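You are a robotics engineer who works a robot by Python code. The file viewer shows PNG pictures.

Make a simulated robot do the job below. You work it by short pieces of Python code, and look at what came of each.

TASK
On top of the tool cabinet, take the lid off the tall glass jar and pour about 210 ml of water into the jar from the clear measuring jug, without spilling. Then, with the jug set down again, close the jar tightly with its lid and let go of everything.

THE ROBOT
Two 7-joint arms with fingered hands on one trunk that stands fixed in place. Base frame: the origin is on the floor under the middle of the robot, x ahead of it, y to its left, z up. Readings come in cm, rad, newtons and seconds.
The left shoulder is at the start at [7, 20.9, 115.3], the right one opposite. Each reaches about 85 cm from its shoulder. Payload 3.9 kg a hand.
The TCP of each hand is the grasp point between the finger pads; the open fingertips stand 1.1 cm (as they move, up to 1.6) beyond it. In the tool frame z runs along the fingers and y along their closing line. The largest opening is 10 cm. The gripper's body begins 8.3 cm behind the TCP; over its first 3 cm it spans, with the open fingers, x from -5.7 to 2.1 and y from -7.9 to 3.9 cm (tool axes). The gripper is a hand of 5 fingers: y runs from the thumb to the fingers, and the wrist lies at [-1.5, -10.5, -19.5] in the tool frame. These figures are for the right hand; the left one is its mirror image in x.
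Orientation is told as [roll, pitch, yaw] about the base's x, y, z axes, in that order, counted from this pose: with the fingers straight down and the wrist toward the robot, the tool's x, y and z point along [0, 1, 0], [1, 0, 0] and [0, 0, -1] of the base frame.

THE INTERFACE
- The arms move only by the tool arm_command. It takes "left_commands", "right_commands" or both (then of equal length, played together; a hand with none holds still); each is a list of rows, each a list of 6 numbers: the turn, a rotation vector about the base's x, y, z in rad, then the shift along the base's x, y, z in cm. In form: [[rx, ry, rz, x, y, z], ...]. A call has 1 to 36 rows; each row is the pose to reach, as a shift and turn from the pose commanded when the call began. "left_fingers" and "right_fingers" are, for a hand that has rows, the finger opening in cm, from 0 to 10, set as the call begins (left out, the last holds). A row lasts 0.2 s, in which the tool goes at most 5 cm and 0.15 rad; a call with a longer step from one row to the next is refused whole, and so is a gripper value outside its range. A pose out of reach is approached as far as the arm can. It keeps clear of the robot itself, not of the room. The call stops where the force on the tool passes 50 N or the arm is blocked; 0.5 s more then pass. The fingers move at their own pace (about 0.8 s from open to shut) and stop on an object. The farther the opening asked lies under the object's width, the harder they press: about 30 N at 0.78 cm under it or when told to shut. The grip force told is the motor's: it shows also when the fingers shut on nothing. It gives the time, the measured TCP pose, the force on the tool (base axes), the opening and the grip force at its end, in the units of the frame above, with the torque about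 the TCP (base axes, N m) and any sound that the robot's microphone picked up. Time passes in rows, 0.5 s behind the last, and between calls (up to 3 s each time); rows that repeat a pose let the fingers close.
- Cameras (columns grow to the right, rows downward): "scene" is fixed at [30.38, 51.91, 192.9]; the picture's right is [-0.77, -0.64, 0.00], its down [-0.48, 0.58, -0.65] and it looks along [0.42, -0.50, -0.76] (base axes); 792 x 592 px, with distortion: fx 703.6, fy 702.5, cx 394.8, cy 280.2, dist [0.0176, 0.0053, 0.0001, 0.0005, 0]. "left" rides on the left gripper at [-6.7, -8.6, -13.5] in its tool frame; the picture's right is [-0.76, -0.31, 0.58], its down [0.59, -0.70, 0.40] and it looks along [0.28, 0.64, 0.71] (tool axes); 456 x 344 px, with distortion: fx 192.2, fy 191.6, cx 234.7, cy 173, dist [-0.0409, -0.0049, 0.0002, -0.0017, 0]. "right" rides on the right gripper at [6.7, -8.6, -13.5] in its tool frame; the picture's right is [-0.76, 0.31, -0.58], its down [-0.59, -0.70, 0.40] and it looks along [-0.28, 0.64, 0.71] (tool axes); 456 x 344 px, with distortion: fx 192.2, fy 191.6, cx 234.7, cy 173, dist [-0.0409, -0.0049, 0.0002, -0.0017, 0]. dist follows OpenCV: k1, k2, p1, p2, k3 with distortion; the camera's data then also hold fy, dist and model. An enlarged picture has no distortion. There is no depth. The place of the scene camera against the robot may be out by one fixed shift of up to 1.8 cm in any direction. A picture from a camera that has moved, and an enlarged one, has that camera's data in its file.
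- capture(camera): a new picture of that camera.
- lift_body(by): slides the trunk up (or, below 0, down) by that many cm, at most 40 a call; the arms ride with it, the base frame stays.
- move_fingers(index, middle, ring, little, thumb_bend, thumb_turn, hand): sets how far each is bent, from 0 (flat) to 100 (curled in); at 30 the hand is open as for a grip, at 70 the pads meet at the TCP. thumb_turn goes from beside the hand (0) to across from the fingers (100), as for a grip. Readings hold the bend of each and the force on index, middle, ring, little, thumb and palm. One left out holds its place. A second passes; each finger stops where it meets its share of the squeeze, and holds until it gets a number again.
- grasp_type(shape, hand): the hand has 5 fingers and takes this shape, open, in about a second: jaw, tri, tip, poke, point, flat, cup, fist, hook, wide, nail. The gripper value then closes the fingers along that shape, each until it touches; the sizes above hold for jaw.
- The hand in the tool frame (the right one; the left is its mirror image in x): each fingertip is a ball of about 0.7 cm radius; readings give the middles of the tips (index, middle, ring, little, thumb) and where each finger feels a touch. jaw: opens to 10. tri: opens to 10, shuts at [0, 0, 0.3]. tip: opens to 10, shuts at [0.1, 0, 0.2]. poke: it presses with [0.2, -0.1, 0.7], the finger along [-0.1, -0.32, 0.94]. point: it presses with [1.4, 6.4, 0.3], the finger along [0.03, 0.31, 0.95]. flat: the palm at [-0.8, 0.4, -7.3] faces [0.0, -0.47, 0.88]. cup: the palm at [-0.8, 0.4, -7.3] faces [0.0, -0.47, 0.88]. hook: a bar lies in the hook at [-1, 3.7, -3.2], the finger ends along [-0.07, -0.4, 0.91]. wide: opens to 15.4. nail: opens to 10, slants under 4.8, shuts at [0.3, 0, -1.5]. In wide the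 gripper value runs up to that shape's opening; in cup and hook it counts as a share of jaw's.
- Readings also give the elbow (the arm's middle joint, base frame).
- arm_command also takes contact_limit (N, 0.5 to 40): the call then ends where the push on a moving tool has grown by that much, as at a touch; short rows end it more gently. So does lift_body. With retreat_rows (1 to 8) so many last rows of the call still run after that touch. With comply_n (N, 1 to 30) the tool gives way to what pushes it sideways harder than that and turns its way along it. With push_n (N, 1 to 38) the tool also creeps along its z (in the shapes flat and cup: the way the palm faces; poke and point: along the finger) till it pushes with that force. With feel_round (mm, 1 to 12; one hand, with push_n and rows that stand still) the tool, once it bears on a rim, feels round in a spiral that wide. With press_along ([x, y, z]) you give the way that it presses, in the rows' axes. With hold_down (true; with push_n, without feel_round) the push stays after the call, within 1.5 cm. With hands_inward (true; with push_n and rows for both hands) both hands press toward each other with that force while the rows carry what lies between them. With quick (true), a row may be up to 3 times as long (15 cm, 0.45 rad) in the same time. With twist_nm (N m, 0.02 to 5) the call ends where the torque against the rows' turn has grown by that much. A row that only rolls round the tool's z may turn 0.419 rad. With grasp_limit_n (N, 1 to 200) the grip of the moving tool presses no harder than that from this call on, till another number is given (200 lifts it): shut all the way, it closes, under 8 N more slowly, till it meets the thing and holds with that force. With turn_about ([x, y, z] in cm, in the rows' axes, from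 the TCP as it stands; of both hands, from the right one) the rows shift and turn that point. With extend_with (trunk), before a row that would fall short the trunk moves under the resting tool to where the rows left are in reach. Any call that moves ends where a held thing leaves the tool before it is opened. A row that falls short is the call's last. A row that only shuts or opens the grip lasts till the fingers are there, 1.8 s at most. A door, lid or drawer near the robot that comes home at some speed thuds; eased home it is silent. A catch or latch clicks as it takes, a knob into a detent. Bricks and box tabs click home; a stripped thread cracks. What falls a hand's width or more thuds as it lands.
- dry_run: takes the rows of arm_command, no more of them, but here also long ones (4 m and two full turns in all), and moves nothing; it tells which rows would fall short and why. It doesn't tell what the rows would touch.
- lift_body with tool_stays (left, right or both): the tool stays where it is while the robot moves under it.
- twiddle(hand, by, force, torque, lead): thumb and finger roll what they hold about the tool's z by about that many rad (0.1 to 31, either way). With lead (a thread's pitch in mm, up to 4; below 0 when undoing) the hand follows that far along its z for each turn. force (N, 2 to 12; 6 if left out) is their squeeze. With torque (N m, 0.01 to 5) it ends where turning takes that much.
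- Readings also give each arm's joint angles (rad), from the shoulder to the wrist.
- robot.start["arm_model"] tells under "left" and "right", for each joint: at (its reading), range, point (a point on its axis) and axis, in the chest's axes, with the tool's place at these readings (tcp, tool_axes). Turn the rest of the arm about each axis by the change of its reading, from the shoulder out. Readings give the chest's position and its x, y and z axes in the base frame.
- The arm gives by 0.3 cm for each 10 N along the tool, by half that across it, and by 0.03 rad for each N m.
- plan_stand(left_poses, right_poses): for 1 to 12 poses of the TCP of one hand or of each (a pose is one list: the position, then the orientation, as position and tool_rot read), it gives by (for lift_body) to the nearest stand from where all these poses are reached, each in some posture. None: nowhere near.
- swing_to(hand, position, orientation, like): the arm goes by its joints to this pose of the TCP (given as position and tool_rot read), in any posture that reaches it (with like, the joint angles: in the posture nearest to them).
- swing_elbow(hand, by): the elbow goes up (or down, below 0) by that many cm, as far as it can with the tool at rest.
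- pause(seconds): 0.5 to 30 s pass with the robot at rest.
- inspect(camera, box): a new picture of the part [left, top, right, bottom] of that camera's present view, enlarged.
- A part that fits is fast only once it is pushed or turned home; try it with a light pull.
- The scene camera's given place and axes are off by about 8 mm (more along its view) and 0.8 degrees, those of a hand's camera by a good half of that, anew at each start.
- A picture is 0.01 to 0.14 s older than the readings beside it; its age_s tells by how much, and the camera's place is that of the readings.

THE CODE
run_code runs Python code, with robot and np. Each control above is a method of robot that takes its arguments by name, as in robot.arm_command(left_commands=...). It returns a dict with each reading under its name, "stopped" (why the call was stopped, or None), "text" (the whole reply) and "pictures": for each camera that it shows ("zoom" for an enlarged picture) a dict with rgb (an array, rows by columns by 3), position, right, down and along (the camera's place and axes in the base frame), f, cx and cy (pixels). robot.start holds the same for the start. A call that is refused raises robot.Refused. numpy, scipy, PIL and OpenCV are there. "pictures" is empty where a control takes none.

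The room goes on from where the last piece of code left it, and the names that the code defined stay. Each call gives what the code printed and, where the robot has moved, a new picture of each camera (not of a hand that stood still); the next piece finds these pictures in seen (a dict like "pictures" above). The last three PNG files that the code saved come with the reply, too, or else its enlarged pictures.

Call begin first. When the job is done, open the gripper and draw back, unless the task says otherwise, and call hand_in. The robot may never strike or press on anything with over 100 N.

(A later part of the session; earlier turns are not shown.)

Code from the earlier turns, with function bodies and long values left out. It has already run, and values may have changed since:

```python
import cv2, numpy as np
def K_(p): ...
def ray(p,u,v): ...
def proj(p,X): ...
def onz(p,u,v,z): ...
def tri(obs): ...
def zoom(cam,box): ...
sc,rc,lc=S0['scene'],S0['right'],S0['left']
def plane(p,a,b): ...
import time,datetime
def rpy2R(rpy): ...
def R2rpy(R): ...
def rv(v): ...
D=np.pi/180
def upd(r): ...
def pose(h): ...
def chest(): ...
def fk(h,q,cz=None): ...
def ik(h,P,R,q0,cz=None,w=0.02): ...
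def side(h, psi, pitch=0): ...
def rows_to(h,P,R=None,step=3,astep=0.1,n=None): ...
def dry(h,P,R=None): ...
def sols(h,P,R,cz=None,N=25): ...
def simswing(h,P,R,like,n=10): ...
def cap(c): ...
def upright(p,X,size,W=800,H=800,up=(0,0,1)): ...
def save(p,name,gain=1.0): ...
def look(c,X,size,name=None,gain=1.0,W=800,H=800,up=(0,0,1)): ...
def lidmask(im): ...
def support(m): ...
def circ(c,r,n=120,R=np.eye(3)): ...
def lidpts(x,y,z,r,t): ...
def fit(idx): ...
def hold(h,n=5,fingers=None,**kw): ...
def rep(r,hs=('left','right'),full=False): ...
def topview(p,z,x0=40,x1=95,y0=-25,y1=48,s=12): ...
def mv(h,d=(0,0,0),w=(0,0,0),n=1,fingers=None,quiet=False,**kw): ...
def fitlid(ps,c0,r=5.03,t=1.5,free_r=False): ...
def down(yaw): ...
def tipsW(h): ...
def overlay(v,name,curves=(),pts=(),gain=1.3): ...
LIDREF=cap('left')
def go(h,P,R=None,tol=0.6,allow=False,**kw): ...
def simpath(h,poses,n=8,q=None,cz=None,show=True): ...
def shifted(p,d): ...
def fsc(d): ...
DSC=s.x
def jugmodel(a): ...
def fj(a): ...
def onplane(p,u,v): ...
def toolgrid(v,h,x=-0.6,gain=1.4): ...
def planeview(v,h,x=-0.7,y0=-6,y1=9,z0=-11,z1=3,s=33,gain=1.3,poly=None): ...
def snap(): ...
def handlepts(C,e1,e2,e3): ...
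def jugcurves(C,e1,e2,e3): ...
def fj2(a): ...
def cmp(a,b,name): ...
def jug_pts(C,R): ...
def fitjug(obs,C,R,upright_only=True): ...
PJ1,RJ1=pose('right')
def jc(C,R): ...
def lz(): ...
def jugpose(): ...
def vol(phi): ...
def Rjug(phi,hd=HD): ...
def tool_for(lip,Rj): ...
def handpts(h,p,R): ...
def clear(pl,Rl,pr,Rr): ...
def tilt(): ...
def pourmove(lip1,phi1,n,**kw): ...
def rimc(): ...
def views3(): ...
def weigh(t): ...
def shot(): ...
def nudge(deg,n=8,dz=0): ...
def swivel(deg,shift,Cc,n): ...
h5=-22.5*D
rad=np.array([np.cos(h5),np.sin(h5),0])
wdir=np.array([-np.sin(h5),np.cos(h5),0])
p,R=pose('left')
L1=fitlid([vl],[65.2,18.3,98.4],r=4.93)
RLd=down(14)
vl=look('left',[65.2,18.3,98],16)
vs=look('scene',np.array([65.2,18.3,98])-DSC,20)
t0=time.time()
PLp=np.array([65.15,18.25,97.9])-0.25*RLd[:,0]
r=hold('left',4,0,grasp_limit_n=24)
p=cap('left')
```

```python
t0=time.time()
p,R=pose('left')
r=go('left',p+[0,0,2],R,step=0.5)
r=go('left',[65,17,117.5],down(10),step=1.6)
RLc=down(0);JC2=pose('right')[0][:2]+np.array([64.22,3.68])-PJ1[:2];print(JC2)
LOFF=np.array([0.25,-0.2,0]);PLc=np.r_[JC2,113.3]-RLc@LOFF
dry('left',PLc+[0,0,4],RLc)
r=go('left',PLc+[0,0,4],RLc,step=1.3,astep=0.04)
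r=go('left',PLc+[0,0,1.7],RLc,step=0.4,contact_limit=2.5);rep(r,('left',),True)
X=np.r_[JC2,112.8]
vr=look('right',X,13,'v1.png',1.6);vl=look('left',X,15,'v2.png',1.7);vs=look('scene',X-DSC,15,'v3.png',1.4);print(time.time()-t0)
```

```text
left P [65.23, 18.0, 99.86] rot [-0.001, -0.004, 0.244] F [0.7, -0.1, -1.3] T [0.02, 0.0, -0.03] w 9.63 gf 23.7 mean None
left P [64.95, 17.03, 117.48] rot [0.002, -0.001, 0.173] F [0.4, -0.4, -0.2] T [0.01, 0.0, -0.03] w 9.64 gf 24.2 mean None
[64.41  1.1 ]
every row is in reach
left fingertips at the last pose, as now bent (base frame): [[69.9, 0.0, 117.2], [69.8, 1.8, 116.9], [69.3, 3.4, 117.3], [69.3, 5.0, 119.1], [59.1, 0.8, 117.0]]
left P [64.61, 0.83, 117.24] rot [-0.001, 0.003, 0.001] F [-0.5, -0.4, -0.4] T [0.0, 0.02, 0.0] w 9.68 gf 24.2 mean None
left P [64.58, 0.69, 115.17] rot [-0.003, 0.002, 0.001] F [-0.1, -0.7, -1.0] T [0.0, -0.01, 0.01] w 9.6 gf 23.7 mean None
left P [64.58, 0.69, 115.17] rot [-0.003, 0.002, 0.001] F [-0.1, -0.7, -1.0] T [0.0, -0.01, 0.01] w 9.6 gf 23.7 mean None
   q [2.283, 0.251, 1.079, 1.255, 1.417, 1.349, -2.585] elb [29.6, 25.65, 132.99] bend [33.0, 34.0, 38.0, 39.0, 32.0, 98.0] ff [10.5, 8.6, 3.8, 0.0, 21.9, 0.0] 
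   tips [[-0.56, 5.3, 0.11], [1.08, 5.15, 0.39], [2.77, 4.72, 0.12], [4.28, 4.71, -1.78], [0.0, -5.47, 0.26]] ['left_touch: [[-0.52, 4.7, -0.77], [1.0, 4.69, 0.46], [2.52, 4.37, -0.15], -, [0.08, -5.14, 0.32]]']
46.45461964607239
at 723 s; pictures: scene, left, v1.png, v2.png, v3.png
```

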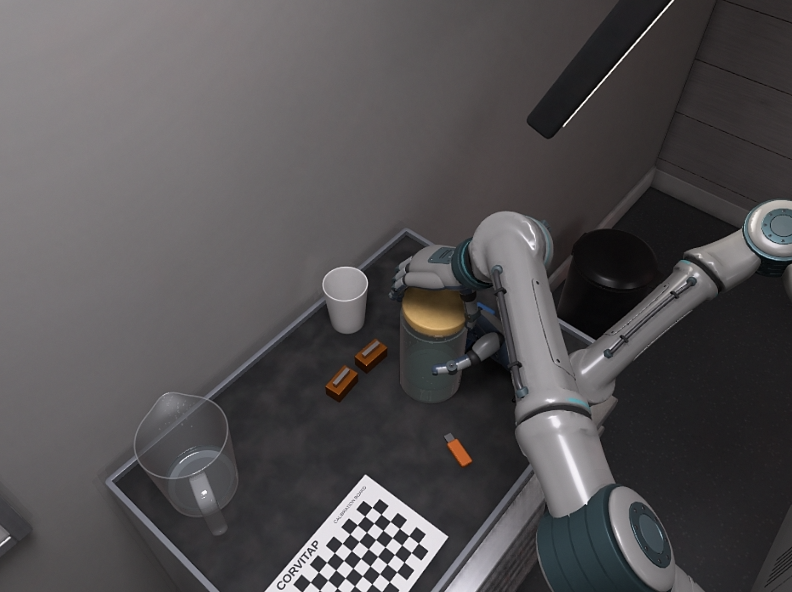

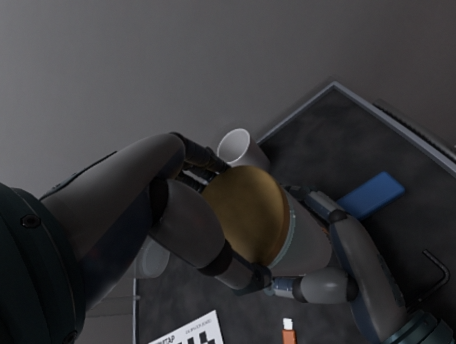

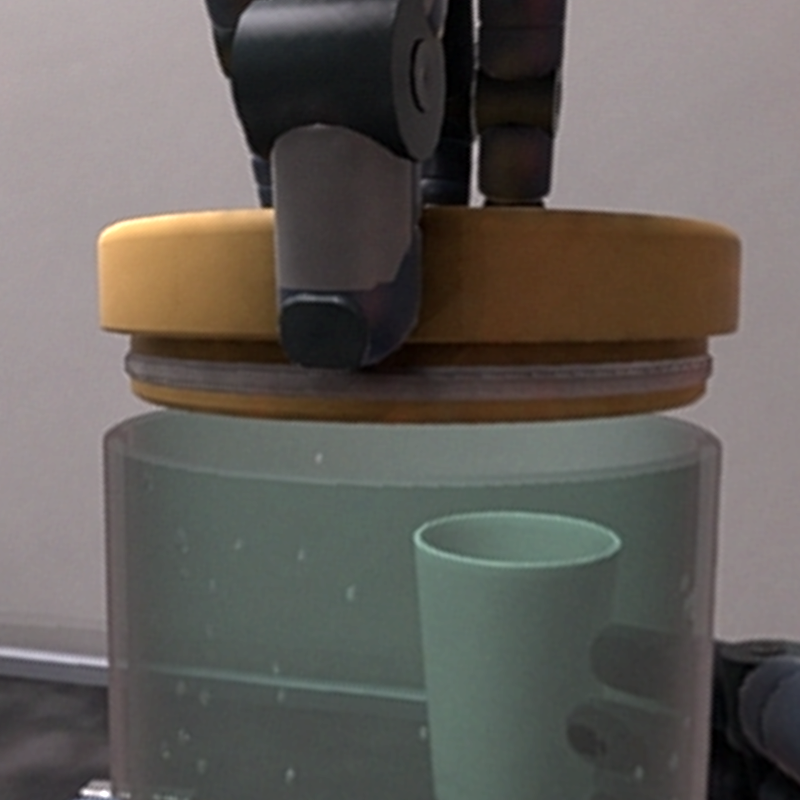

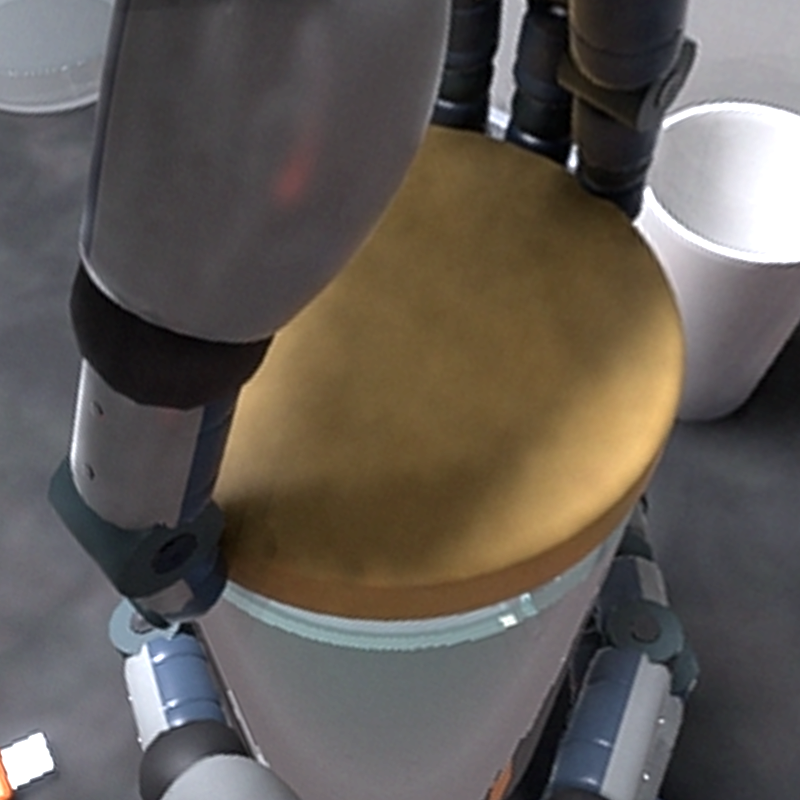

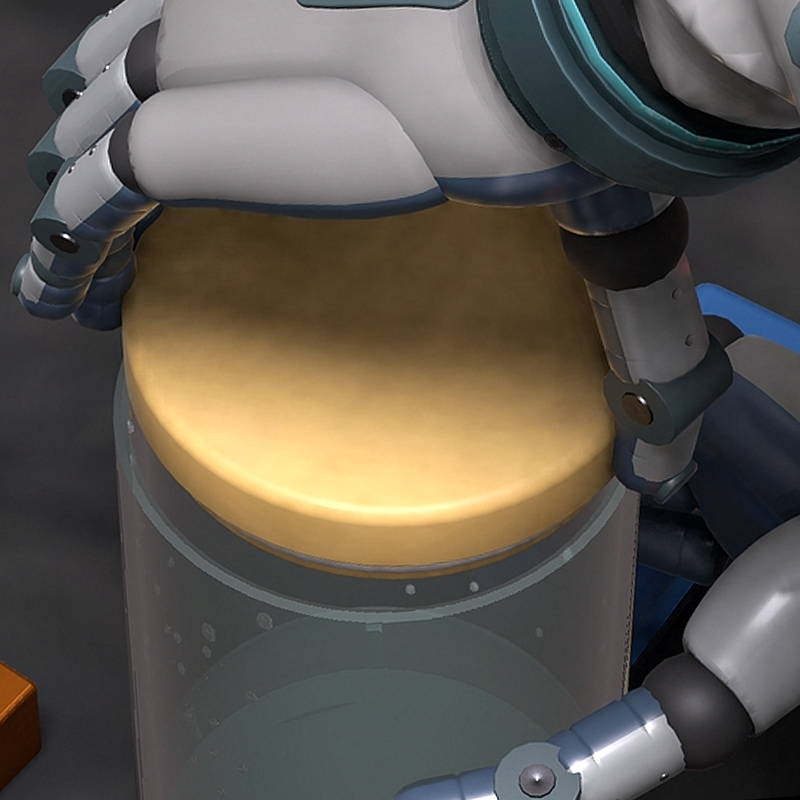

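```python
t0=time.time()
r=mv('left',[0.17,0.13,-0.3],n=3)
vr=look('right',X,13,'v1.png',1.6)
r=mv('left',[0,0,-1.9],n=19,contact_limit=5)
r=upd(robot.pause(seconds=1));rep(r,full=True)
vr=look('right',X,13,'v2.png',1.6);vs=look('scene',X-DSC,15,'v3.png',1.4);print(time.time()-t0)
```

```text
left P [64.86, 0.93, 114.75] rot [-0.003, 0.002, 0.001] F [0.7, 0.3, -1.1] T [0.0, 0.01, 0.01] w 9.6 gf 24.2 mean None
STOPPED stopped in row 19 (left hand): the force on the tool changed by as much as was asked; the commanded pose now lies on the row's line, as far along as the tool got
left P [64.78, 0.93, 113.35] rot [-0.003, -0.003, 0.002] F [-0.2, 0.0, 0.9] T [-0.03, -0.01, 0.06] w 9.7 gf 24.2 mean None
  >> stopped in row 19 (left hand): the force on the tool changed by as much as was asked; the commanded pose now lies on the row's line, as far along as the tool got
left P [64.77, 0.93, 113.35] rot [-0.003, -0.003, 0.002] F [0.0, -0.1, 0.4] T [-0.01, -0.01, -0.01] w 9.7 gf 23.9 mean [-0.22, -0.06, 0.54]
   q [2.264, 0.267, 1.07, 1.29, 1.395, 1.312, -2.538] elb [29.82, 26.11, 132.48] bend [33.0, 35.0, 39.0, 39.0, 31.0, 98.0] ff [11.4, 8.2, 2.5, 0.0, 21.1, 0.0] 
   tips [[-0.56, 5.3, 0.11], [1.06, 5.05, 0.4], [2.78, 4.62, 0.11], [4.28, 4.71, -1.78], [-0.01, -5.56, 0.32]] ['left_touch: [[-0.63, 4.63, -0.54], [1.0, 4.65, 0.4], [2.48, 4.25, -0.13], -, [0.05, -5.22, 0.26]]']
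right P [64.44, 1.41, 106.69] rot [1.476, -0.005, -0.725] F [-0.5, -0.2, -0.9] T [-0.13, -0.12, -0.03] w 10.31 gf 29.9 mean [-0.05, 0.36, -1.84]
   q [1.881, 0.571, 1.002, 1.943, -0.407, 1.286, 0.058] elb [32.22, -34.42, 121.66] bend [33.0, 32.0, 31.0, 31.0, 30.0, 99.0] ff [8.1, 13.4, 4.1, 0.0, 25.1, 0.1] 
   tips [[0.5, 5.6, -0.14], [-1.15, 5.38, 0.4], [-2.84, 5.62, -0.11], [-4.34, 5.39, -2.27], [-0.03, -5.2, 0.42]] ['right_touch: [[0.59, 4.95, -1.1], [-1.09, 4.94, 0.1], [-2.79, 5.01, -0.67], -, [-0.16, -4.84, 0.43]]']
34.08981108665466
at 729 s; pictures: scene, left, v1.png, v2.png, v3.png
```

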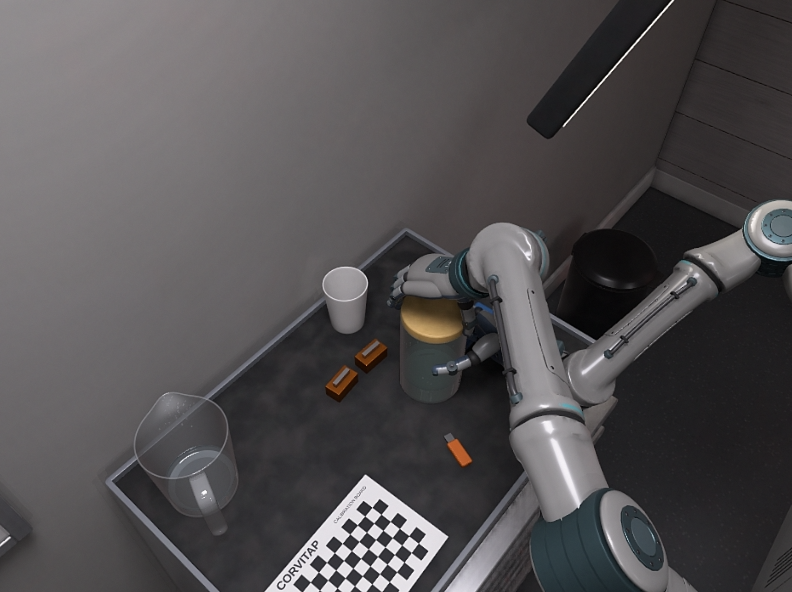

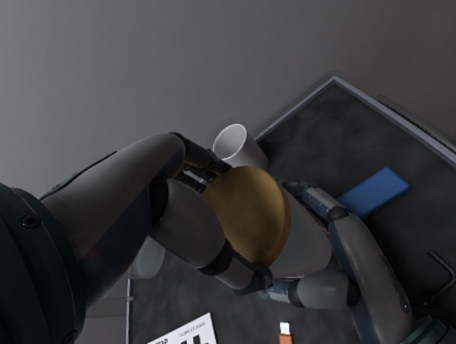

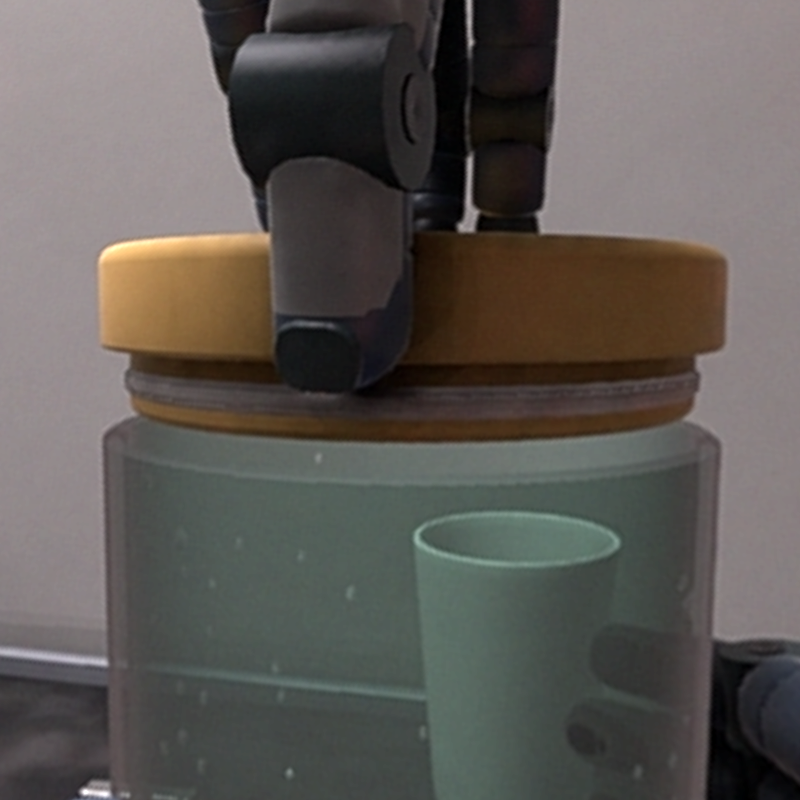

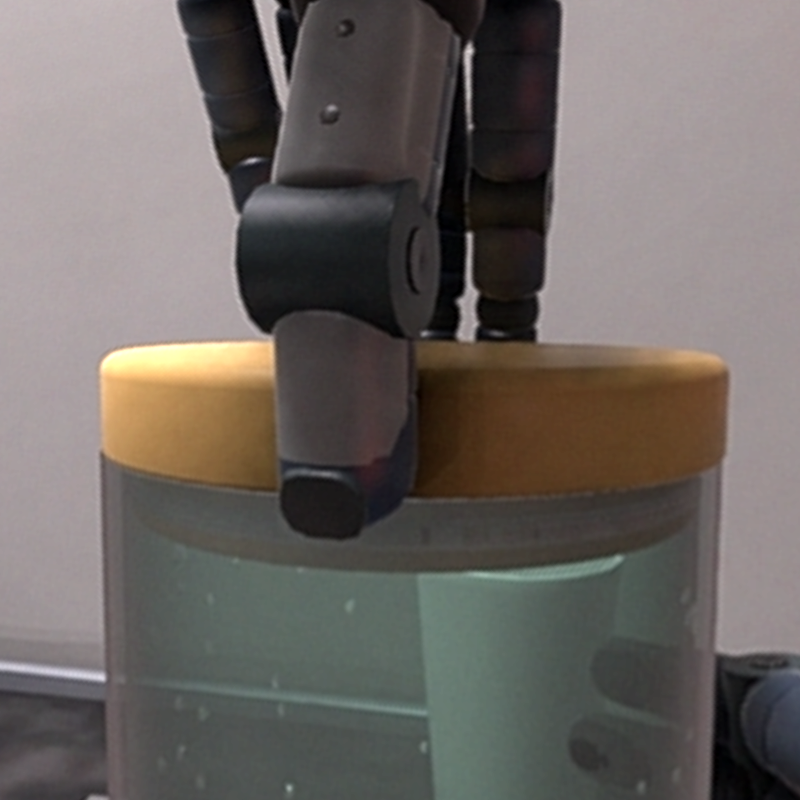

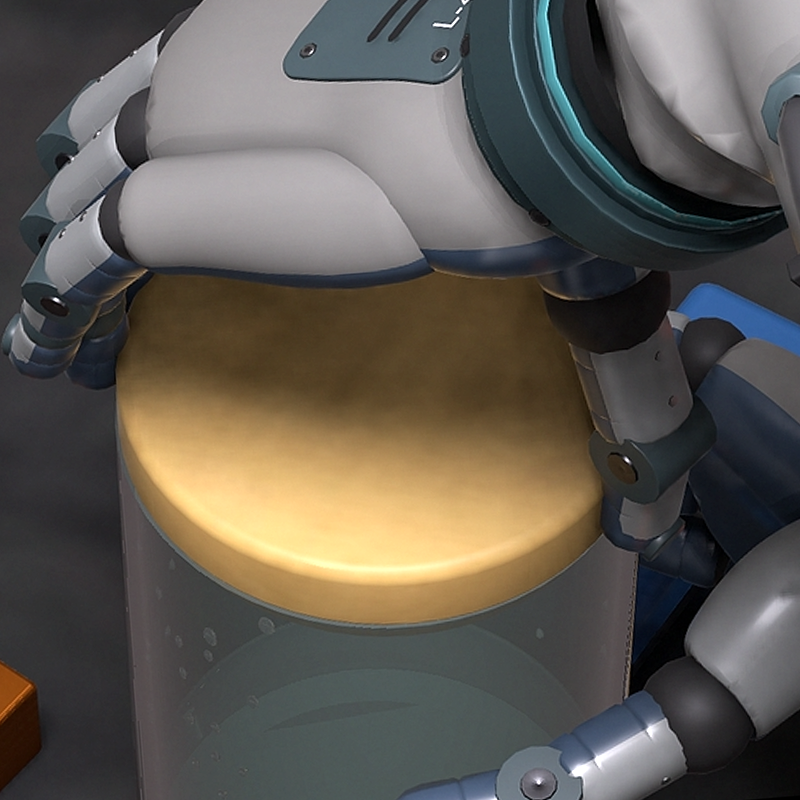

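```python
t0=time.time()
r=hold('left',4,12)
r=mv('left',[0,0,3.0],n=5)
r=hold('left',5,4.5)
p,R=pose('left');r=go('left',[64.5,0.9,115.7],R,step=0.3)
r=mv('left',[0,0,-1.2],n=12,contact_limit=3)
r=hold('left',12,push_n=22);rep(r,full=True)
vr=look('right',X,13,'v2.png',1.6);print(time.time()-t0)
```

```text
left P [64.75, 0.85, 116.23] rot [-0.003, -0.001, 0.002] F [0.0, -0.6, 0.4] T [0.0, 0.03, -0.03] w 12.01 gf 0.0 mean None
left P [64.6, 1.06, 115.76] rot [-0.003, -0.003, 0.002] F [0.3, -0.1, 1.0] T [0.0, 0.01, -0.01] w 4.55 gf 0.1 mean None
STOPPED stopped in row 9 (left hand): the force on the tool changed by as much as was asked; the commanded pose now lies on the row's line, as far along as the tool got
left P [64.39, 0.93, 115.2] rot [-0.003, -0.001, 0.0] F [-0.7, 0.0, 2.2] T [-0.03, 0.06, 0.0] w 4.59 gf 0.1 mean None
  >> stopped in row 9 (left hand): the force on the tool changed by as much as was asked; the commanded pose now lies on the row's line, as far along as the tool got
left P [64.32, 0.9, 115.07] rot [-0.009, -0.003, -0.002] F [0.9, -0.5, 19.5] T [-0.04, 0.48, -0.07] w 4.6 gf 0.0 mean [-0.91, 0.84, 19.71]
   q [2.281, 0.265, 1.084, 1.267, 1.414, 1.344, -2.578] elb [29.39, 25.93, 132.7] bend [53.0, 52.0, 52.0, 55.0, 51.0, 100.0] ff [0.1, 2.8, 0.1, 0.1, 17.3, 0.0] 
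   tips [[-0.58, 2.91, 0.41], [1.1, 2.82, 0.3], [2.84, 2.91, -0.01], [4.23, 2.95, -1.2], [0.05, -3.01, 0.18]] ['left_touch: [-, [0.96, 3.12, 1.12], -, -, [-0.44, -3.32, 1.21]]']
right P [64.35, 1.47, 106.73] rot [1.476, -0.006, -0.722] F [2.5, 0.3, -5.9] T [-0.1, -0.09, 0.01] w 10.38 gf 29.9 mean [2.65, -0.19, -4.79]
   q [1.88, 0.571, 1.002, 1.941, -0.407, 1.281, 0.061] elb [31.95, -34.59, 121.47] bend [32.0, 32.0, 31.0, 31.0, 30.0, 99.0] ff [8.4, 13.5, 4.2, 0.0, 24.0, 0.1] 
   tips [[0.51, 5.62, -0.18], [-1.26, 5.58, 0.43], [-2.87, 5.73, -0.05], [-4.34, 5.39, -2.27], [-0.23, -5.21, 0.38]] ['right_touch: [[0.59, 5.11, -1.06], [-1.26, 5.06, 0.06], [-2.89, 5.03, -0.65], -, [-0.18, -4.63, 0.36]]']
40.57971453666687
at 741 s; pictures: scene, left, v2.png
```

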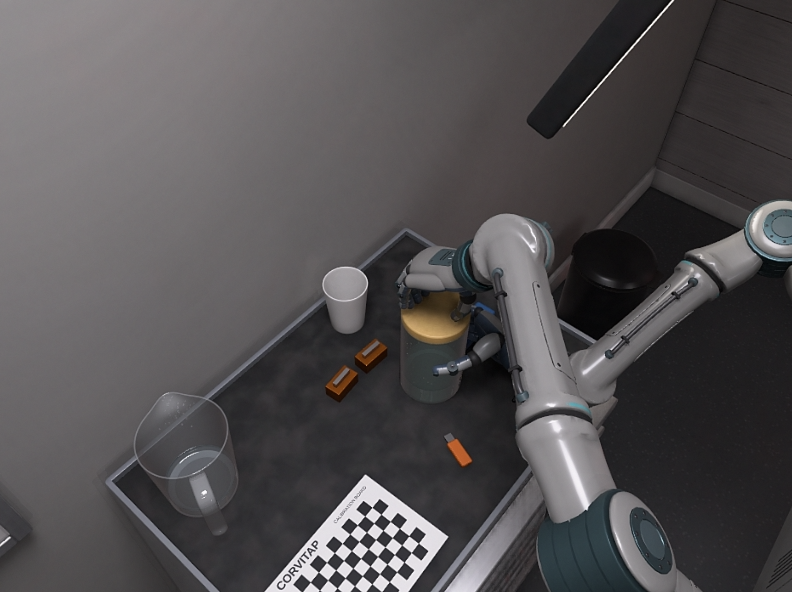

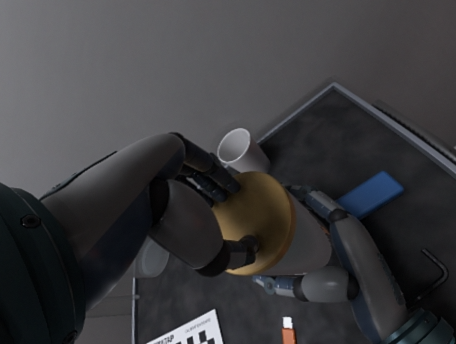

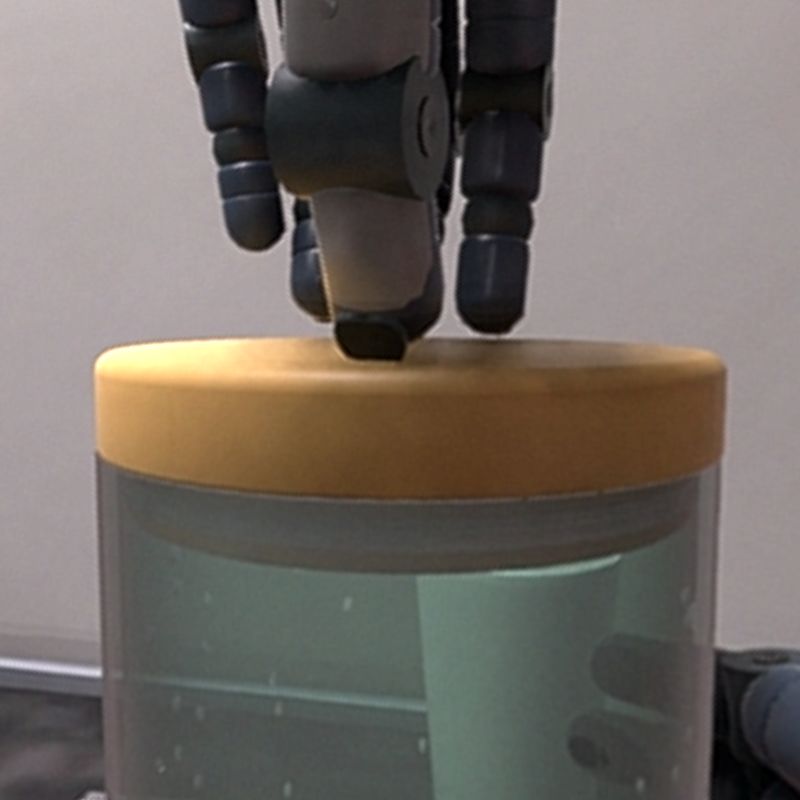

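```python
t0=time.time()
r=mv('left',[0,0,1.3],n=3)
r=hold('left',4,1.0)
p,R=pose('left');r=go('left',[66.3,1.2,115.7],R,step=0.5)
r=mv('left',[0,0,-1.2],n=12,contact_limit=3)
r=hold('left',12,push_n=28);rep(r,full=True)
r=mv('left',[0,0,3],n=5)
r=go('left',[55,22,126],down(12),step=2,astep=0.06)
vr=look('right',X,13,'v1.png',1.6);vs=look('scene',X-DSC-[0,0,6],24,'v2.png',1.4);vl=look('left',X-[0,0,6],24,'v3.png',1.6);print(time.time()-t0)
```

```text
left P [64.43, 0.96, 115.2] rot [-0.003, 0.0, 0.002] F [0.9, 1.2, 2.8] T [-0.01, 0.14, -0.01] w 4.5 gf 0.0 mean None
left P [66.3, 1.13, 115.57] rot [-0.003, -0.002, 0.001] F [0.2, -0.7, 1.0] T [-0.03, -0.02, -0.04] w 0.97 gf 0.0 mean None
STOPPED stopped in row 7 (left hand): the force on the tool changed by as much as was asked; the commanded pose now lies on the row's line, as far along as the tool got
left P [66.48, 1.13, 115.32] rot [-0.003, -0.002, 0.001] F [-0.6, 0.5, 0.4] T [0.01, 0.0, 0.01] w 0.98 gf 0.1 mean None
  >> stopped in row 7 (left hand): the force on the tool changed by as much as was asked; the commanded pose now lies on the row's line, as far along as the tool got
left P [66.17, 1.26, 115.12] rot [-0.012, -0.014, -0.001] F [-1.4, 1.1, 27.4] T [-0.03, 0.36, -0.05] w 1.07 gf 0.1 mean [-2.07, 0.94, 23.85]
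   q [2.244, 0.234, 1.084, 1.178, 1.417, 1.33, -2.62] elb [30.15, 25.0, 131.91] bend [66.0, 66.0, 66.0, 66.0, 65.0, 100.0] ff [0.1, 3.1, 0.0, 0.0, 25.5, 0.0] 
   tips [[-0.6, 1.14, 0.29], [1.11, 1.12, 0.36], [2.77, 1.22, 0.1], [4.27, 1.35, -1.17], [-0.02, -1.17, 0.11]] ['left_touch: [-, [0.91, 1.37, 1.11], -, -, [-0.31, -1.39, 1.18]]']
right P [64.41, 1.44, 106.58] rot [1.477, -0.007, -0.721] F [4.5, 0.6, -5.1] T [-0.1, -0.13, 0.06] w 10.31 gf 29.8 mean [4.49, 0.97, -4.83]
   q [1.878, 0.571, 1.002, 1.937, -0.408, 1.281, 0.063] elb [31.75, -34.35, 121.39] bend [32.0, 32.0, 31.0, 31.0, 30.0, 99.0] ff [8.6, 14.0, 3.9, 0.0, 23.6, 0.0] 
   tips [[0.46, 5.75, -0.24], [-1.22, 5.41, 0.39], [-2.89, 5.7, -0.08], [-4.34, 5.39, -2.27], [-0.25, -5.18, 0.48]] ['right_touch: [[0.55, 5.17, -1.01], [-1.2, 5.07, 0.09], [-2.85, 5.1, -0.71], -, [-0.2, -4.72, 0.42]]']
left P [66.3, 1.16, 116.28] rot [-0.003, -0.001, 0.003] F [-0.2, -0.1, 0.6] T [0.0, 0.01, 0.0] w 1.0 gf 0.1 mean None
left P [55.18, 22.05, 126.16] rot [0.003, -0.003, 0.203] F [0.3, 0.1, -0.2] T [0.05, 0.0, 0.0] w 1.06 gf 0.1 mean None
32.32545828819275
at 755 s; pictures: scene, left, v1.png, v2.png, v3.png
```

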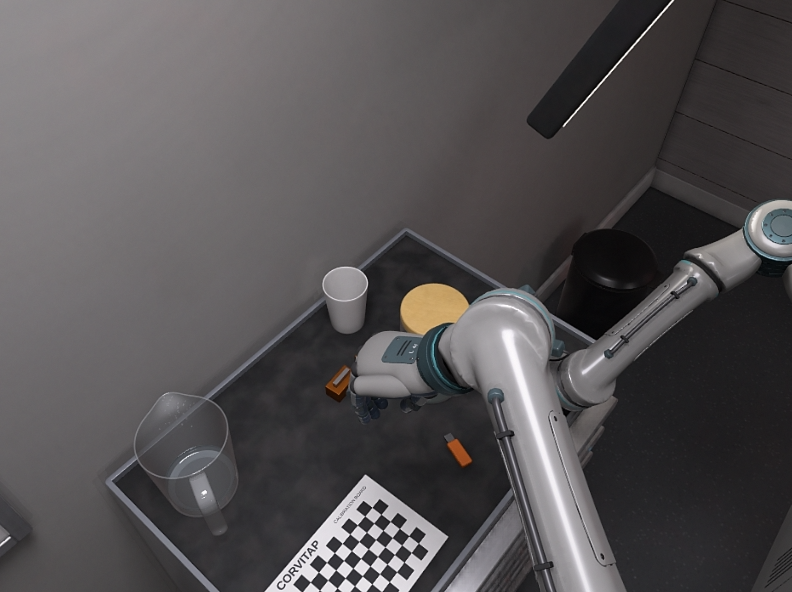

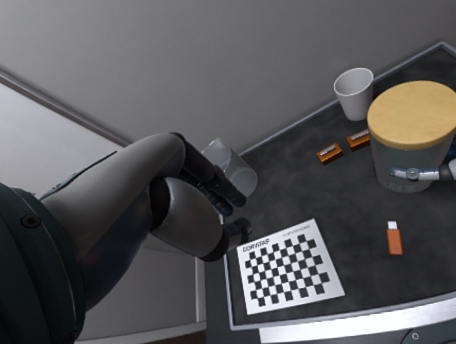

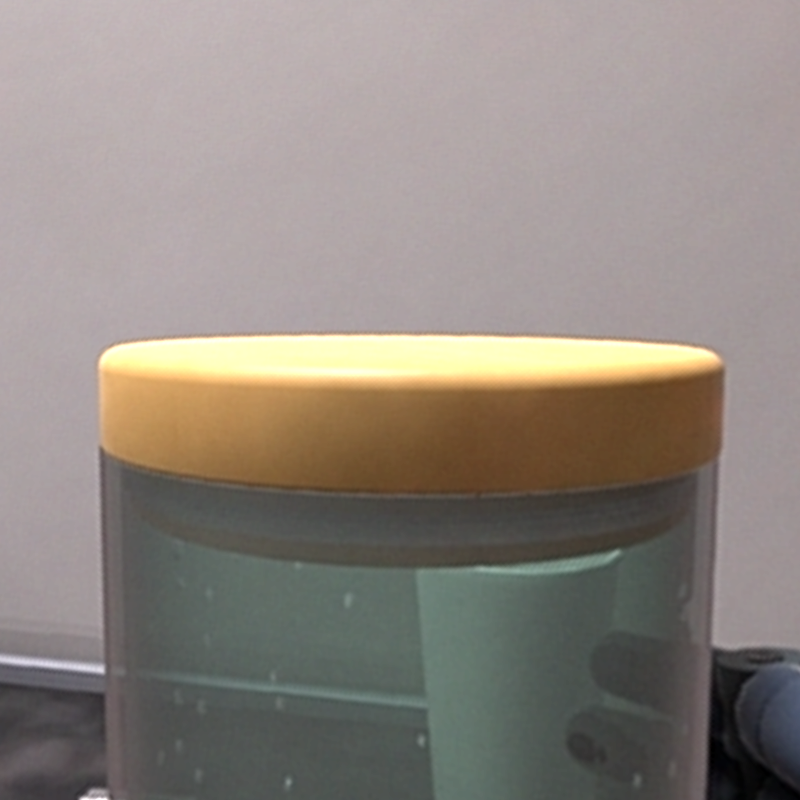

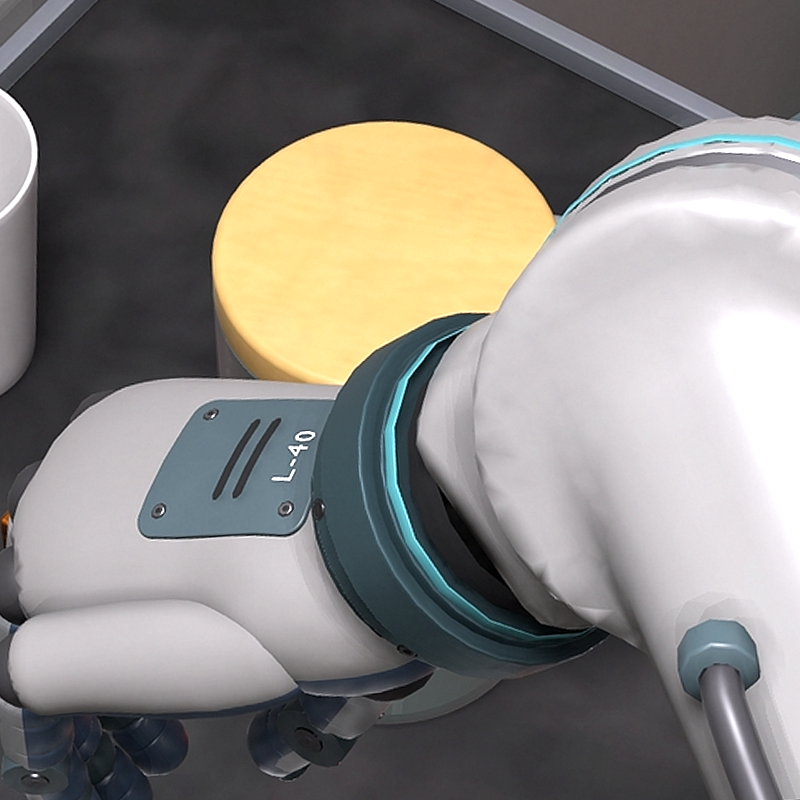

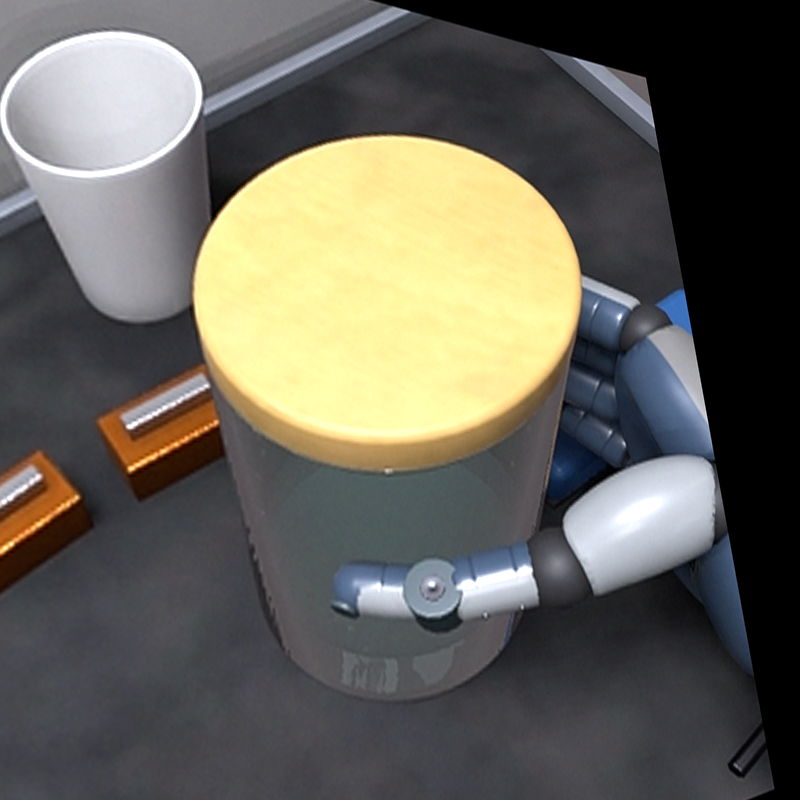

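```python
t0=time.time()
p,R=pose('right')
r=go('right',p+[0,0,5],R,step=0.5)
r=upd(robot.pause(seconds=1))
ws=[-upd(robot.pause(seconds=8))['right_mean force'][2] for i in range(2)];print(ws,'water ml',(np.mean(ws)-4.36)/0.00981,time.time()-t0)
RB_=rv([0,0,-18*D])@R;PB_=np.array([76.3,-12.95,p[2]])
r=go('right',[74.5,-12.6,p[2]+5],RB_,step=0.7,astep=0.03)
r=go('right',PB_+[0,0,1.0],RB_,step=0.4,contact_limit=4);print(time.time()-t0)
```

```text
right P [64.66, 1.45, 111.52] rot [1.474, 0.0, -0.725] F [-0.1, 0.5, -5.9] T [0.0, 0.01, -0.03] w 10.28 gf 30.1 mean None
[6.33, 6.33] water ml 200.81549439347603 78.705637216568
right P [74.45, -12.74, 111.7] rot [1.479, -0.008, -1.039] F [-0.1, -0.7, -6.0] T [0.03, 0.02, 0.03] w 10.26 gf 29.8 mean None
right P [76.49, -12.78, 107.75] rot [1.479, -0.008, -1.039] F [0.9, 0.0, -6.4] T [-0.02, 0.0, -0.01] w 10.26 gf 30.2 mean None
112.13306832313538
at 784 s; pictures: scene, right
```

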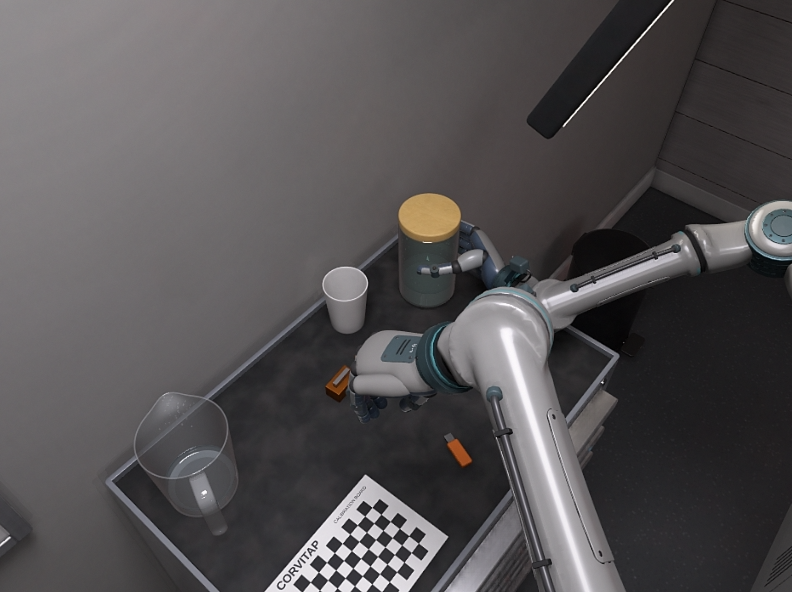

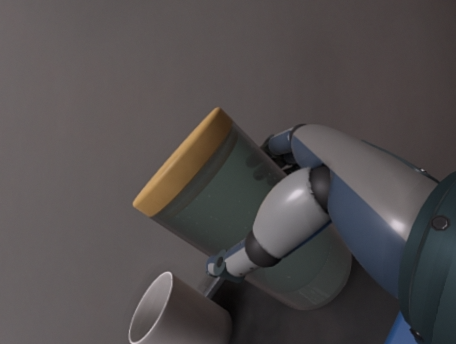

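```python
t0=time.time()
assert np.linalg.norm(pose('right')[0]-(PB_+[0,0,1.0]))<0.6
r=mv('right',[0,0,-1.5],n=15,contact_limit=6.5)
r=upd(robot.pause(seconds=1));rep(r,('right',),True);print(time.time()-t0)
```

```text
STOPPED stopped in row 15 (right hand): the force on the tool changed by as much as was asked; the commanded pose now lies on the row's line, as far along as the tool got
right P [76.16, -12.89, 106.66] rot [1.48, -0.015, -1.039] F [-0.5, -1.1, -1.9] T [-0.13, -0.1, -0.01] w 10.25 gf 30.3 mean None
  >> stopped in row 15 (right hand): the force on the tool changed by as much as was asked; the commanded pose now lies on the row's line, as far along as the tool got
right P [76.25, -12.87, 106.79] rot [1.476, -0.01, -1.041] F [-0.3, -0.8, -2.7] T [-0.12, -0.06, -0.01] w 10.25 gf 30.1 mean [-0.65, -0.38, -2.01]
   q [1.836, 0.602, 0.977, 1.58, -0.29, 1.182, 0.08] elb [31.61, -35.18, 120.56] bend [32.0, 32.0, 31.0, 31.0, 30.0, 99.0] ff [8.1, 14.3, 3.9, 0.1, 25.3, 0.0] 
   tips [[0.49, 5.59, -0.18], [-1.16, 5.35, 0.42], [-2.78, 5.6, 0.02], [-4.34, 5.39, -2.27], [-0.09, -5.14, 0.39]] ['right_touch: [[0.68, 5.0, -0.99], [-1.2, 5.02, 0.14], [-2.78, 5.09, -0.64], -, [-0.11, -4.79, 0.34]]']
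16.793136835098267
at 788 s; pictures: scene, right
```

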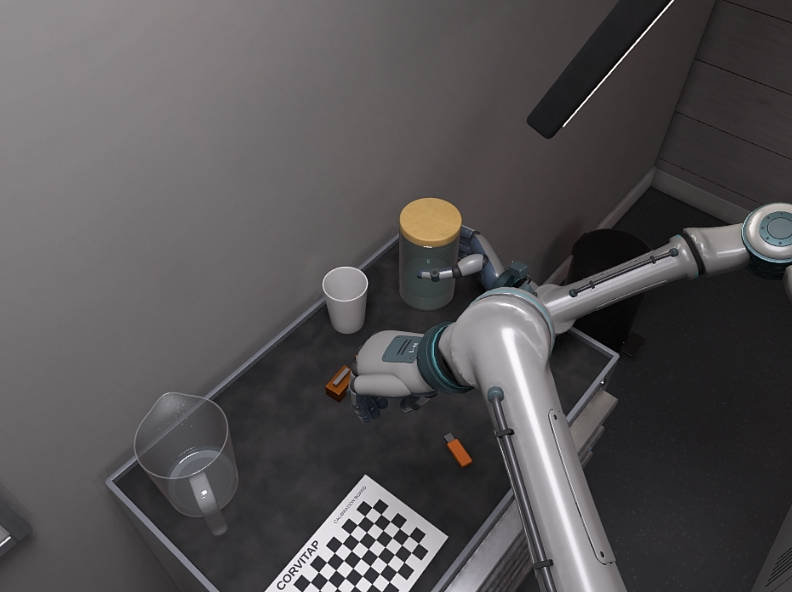

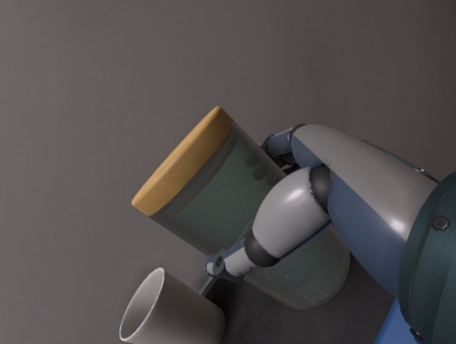

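```python
t0=time.time()
r=mv('right',[0,0,-0.15],n=2)
r=hold('right',4,0,grasp_limit_n=5)
r=hold('right',5,12);r=hold('right',4,15);rep(r,('right',),True)
p,R=pose('right');zb=R[:,2]*[1,1,0];zb/=np.linalg.norm(zb)
r=go('right',p-11*zb+[0,0,1.5],R,step=0.8,contact_limit=3)
r=go('right',[60,-21,112],R,step=1.2)
r=upd(robot.grasp_type(shape='jaw',hand='left'))
dry('left',[42,30,126],down(30))
r=go('left',[42,30,126],down(30),step=2,astep=0.06,fingers=10,allow=True);print(time.time()-t0)
```

```text
right P [76.21, -12.87, 106.76] rot [1.478, -0.012, -1.04] F [-0.6, -0.6, -0.7] T [-0.15, -0.11, -0.05] w 10.25 gf 30.3 mean None
right P [76.3, -12.75, 106.5] rot [1.477, -0.005, -1.039] F [-0.4, 0.2, -0.7] T [0.03, -0.02, 0.0] w 14.95 gf 0.0 mean [-0.32, 0.14, -0.11]
   q [1.833, 0.6, 0.979, 1.574, -0.288, 1.175, 0.087] elb [31.56, -35.06, 120.51] bend [12.0, 14.0, 11.0, 0.0, 0.0, 100.0] ff [0.1, 0.0, 0.1, 0.0, 0.1, 0.0] 
   tips [[0.58, 8.14, -1.84], [-1.11, 8.16, -1.38], [-2.89, 8.19, -1.84], [-4.57, 7.47, -4.06], [0.03, -8.33, -1.29]] []
right P [66.84, -18.48, 108.06] rot [1.477, -0.005, -1.039] F [0.6, -1.1, 0.9] T [0.0, -0.02, 0.01] w 14.95 gf 0.0 mean None
right P [59.93, -20.81, 111.85] rot [1.477, -0.005, -1.039] F [0.4, 0.5, 0.4] T [0.03, -0.01, -0.01] w 14.95 gf 0.0 mean None
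every row is in reach
left fingertips at the last pose, as now bent (base frame): [[47.0, 32.2, 126.0], [46.1, 33.6, 125.5], [45.1, 35.0, 125.8], [43.9, 36.2, 127.8], [37.1, 27.2, 125.7]]
left P [42.14, 29.96, 126.0] rot [-0.001, -0.001, 0.518] F [0.2, -0.1, 0.4] T [0.01, 0.01, -0.01] w 9.88 gf 0.1 mean None
45.144449949264526
at 804 s; pictures: scene, right, left
```

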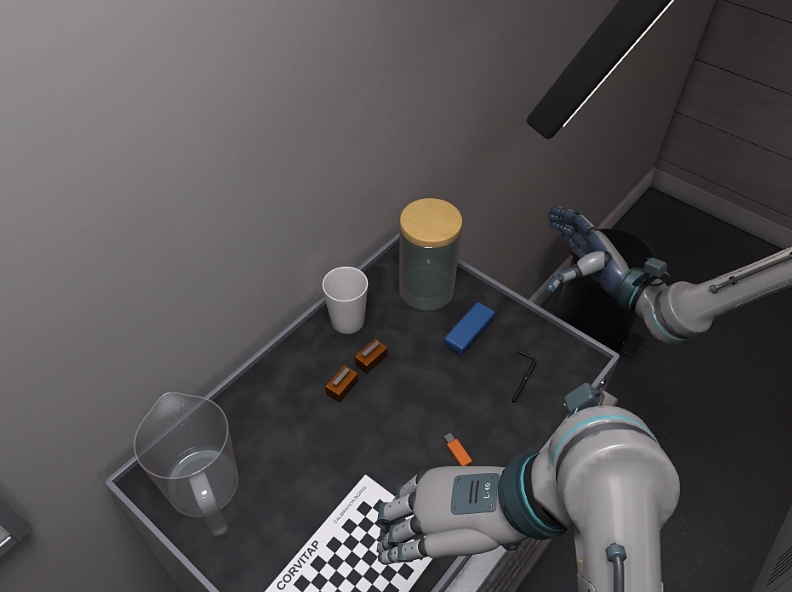

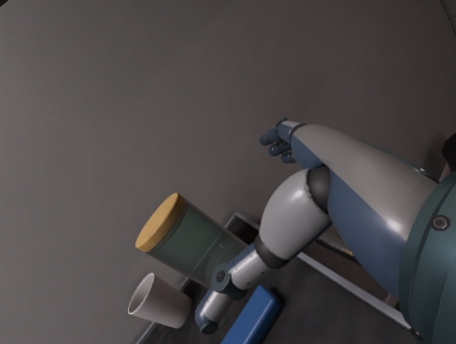

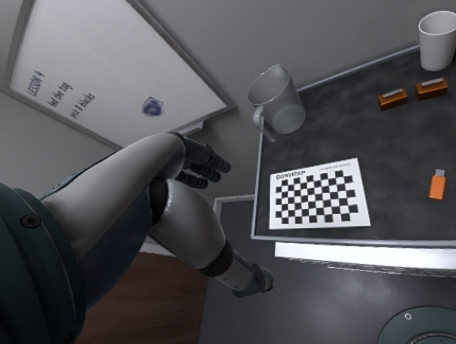

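```python
a=look('right',[76.5,-13,105],22,'v1.png',1.6)
b_=look('scene',np.array([68,4,98.])-DSC,42,'v2.png',1.6)
p=cap('scene');ga=sc['rgb'].mean(2)*1.5;gb=p['rgb'].mean(2)*1.5;save(np.dstack([ga,gb,gb]),'v3.png')
```

```text
at 804 s; pictures: v1.png, v2.png, v3.png
```

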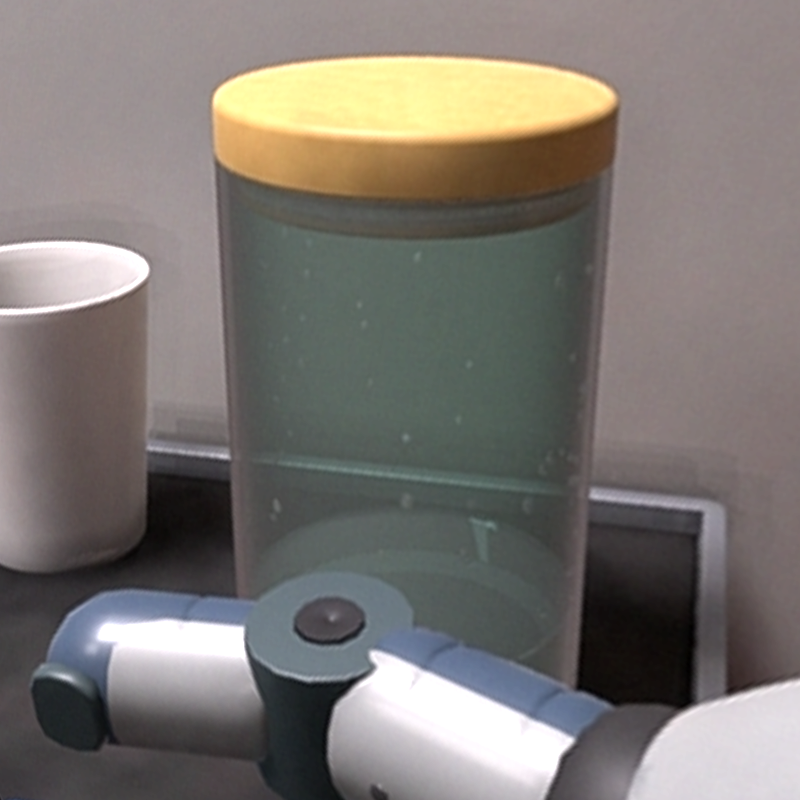

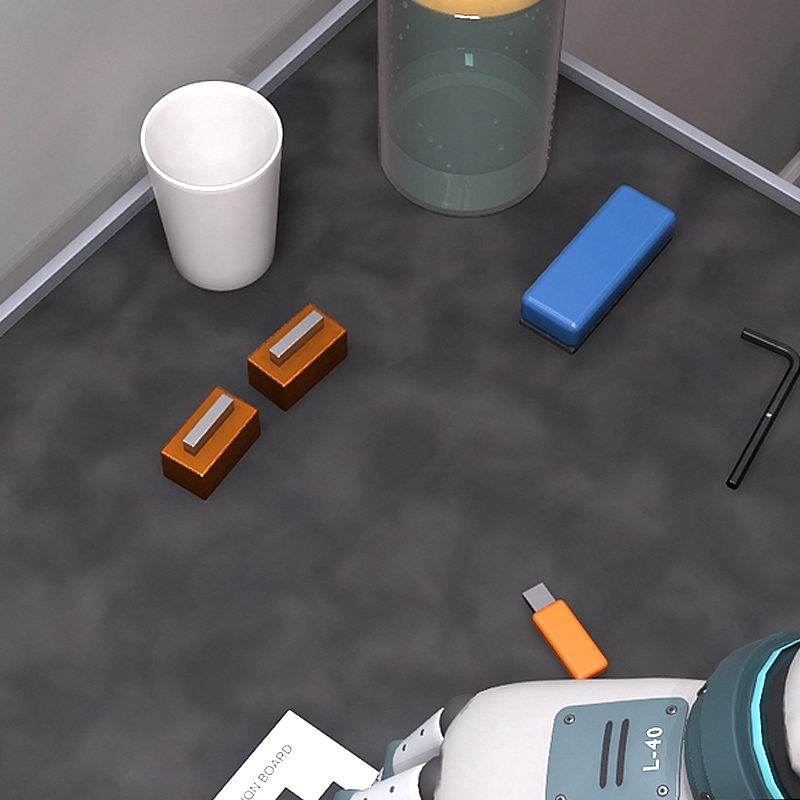

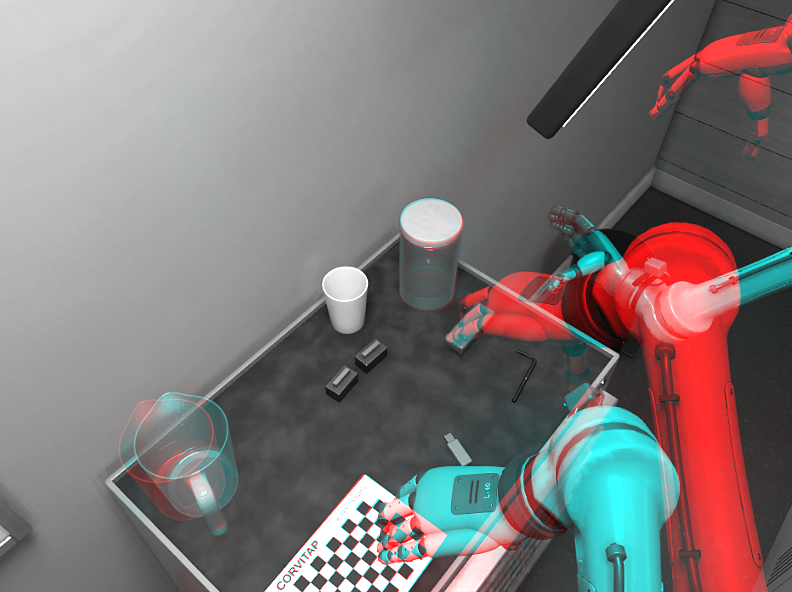

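Request:
hand_in()

```text
Handed in.
```

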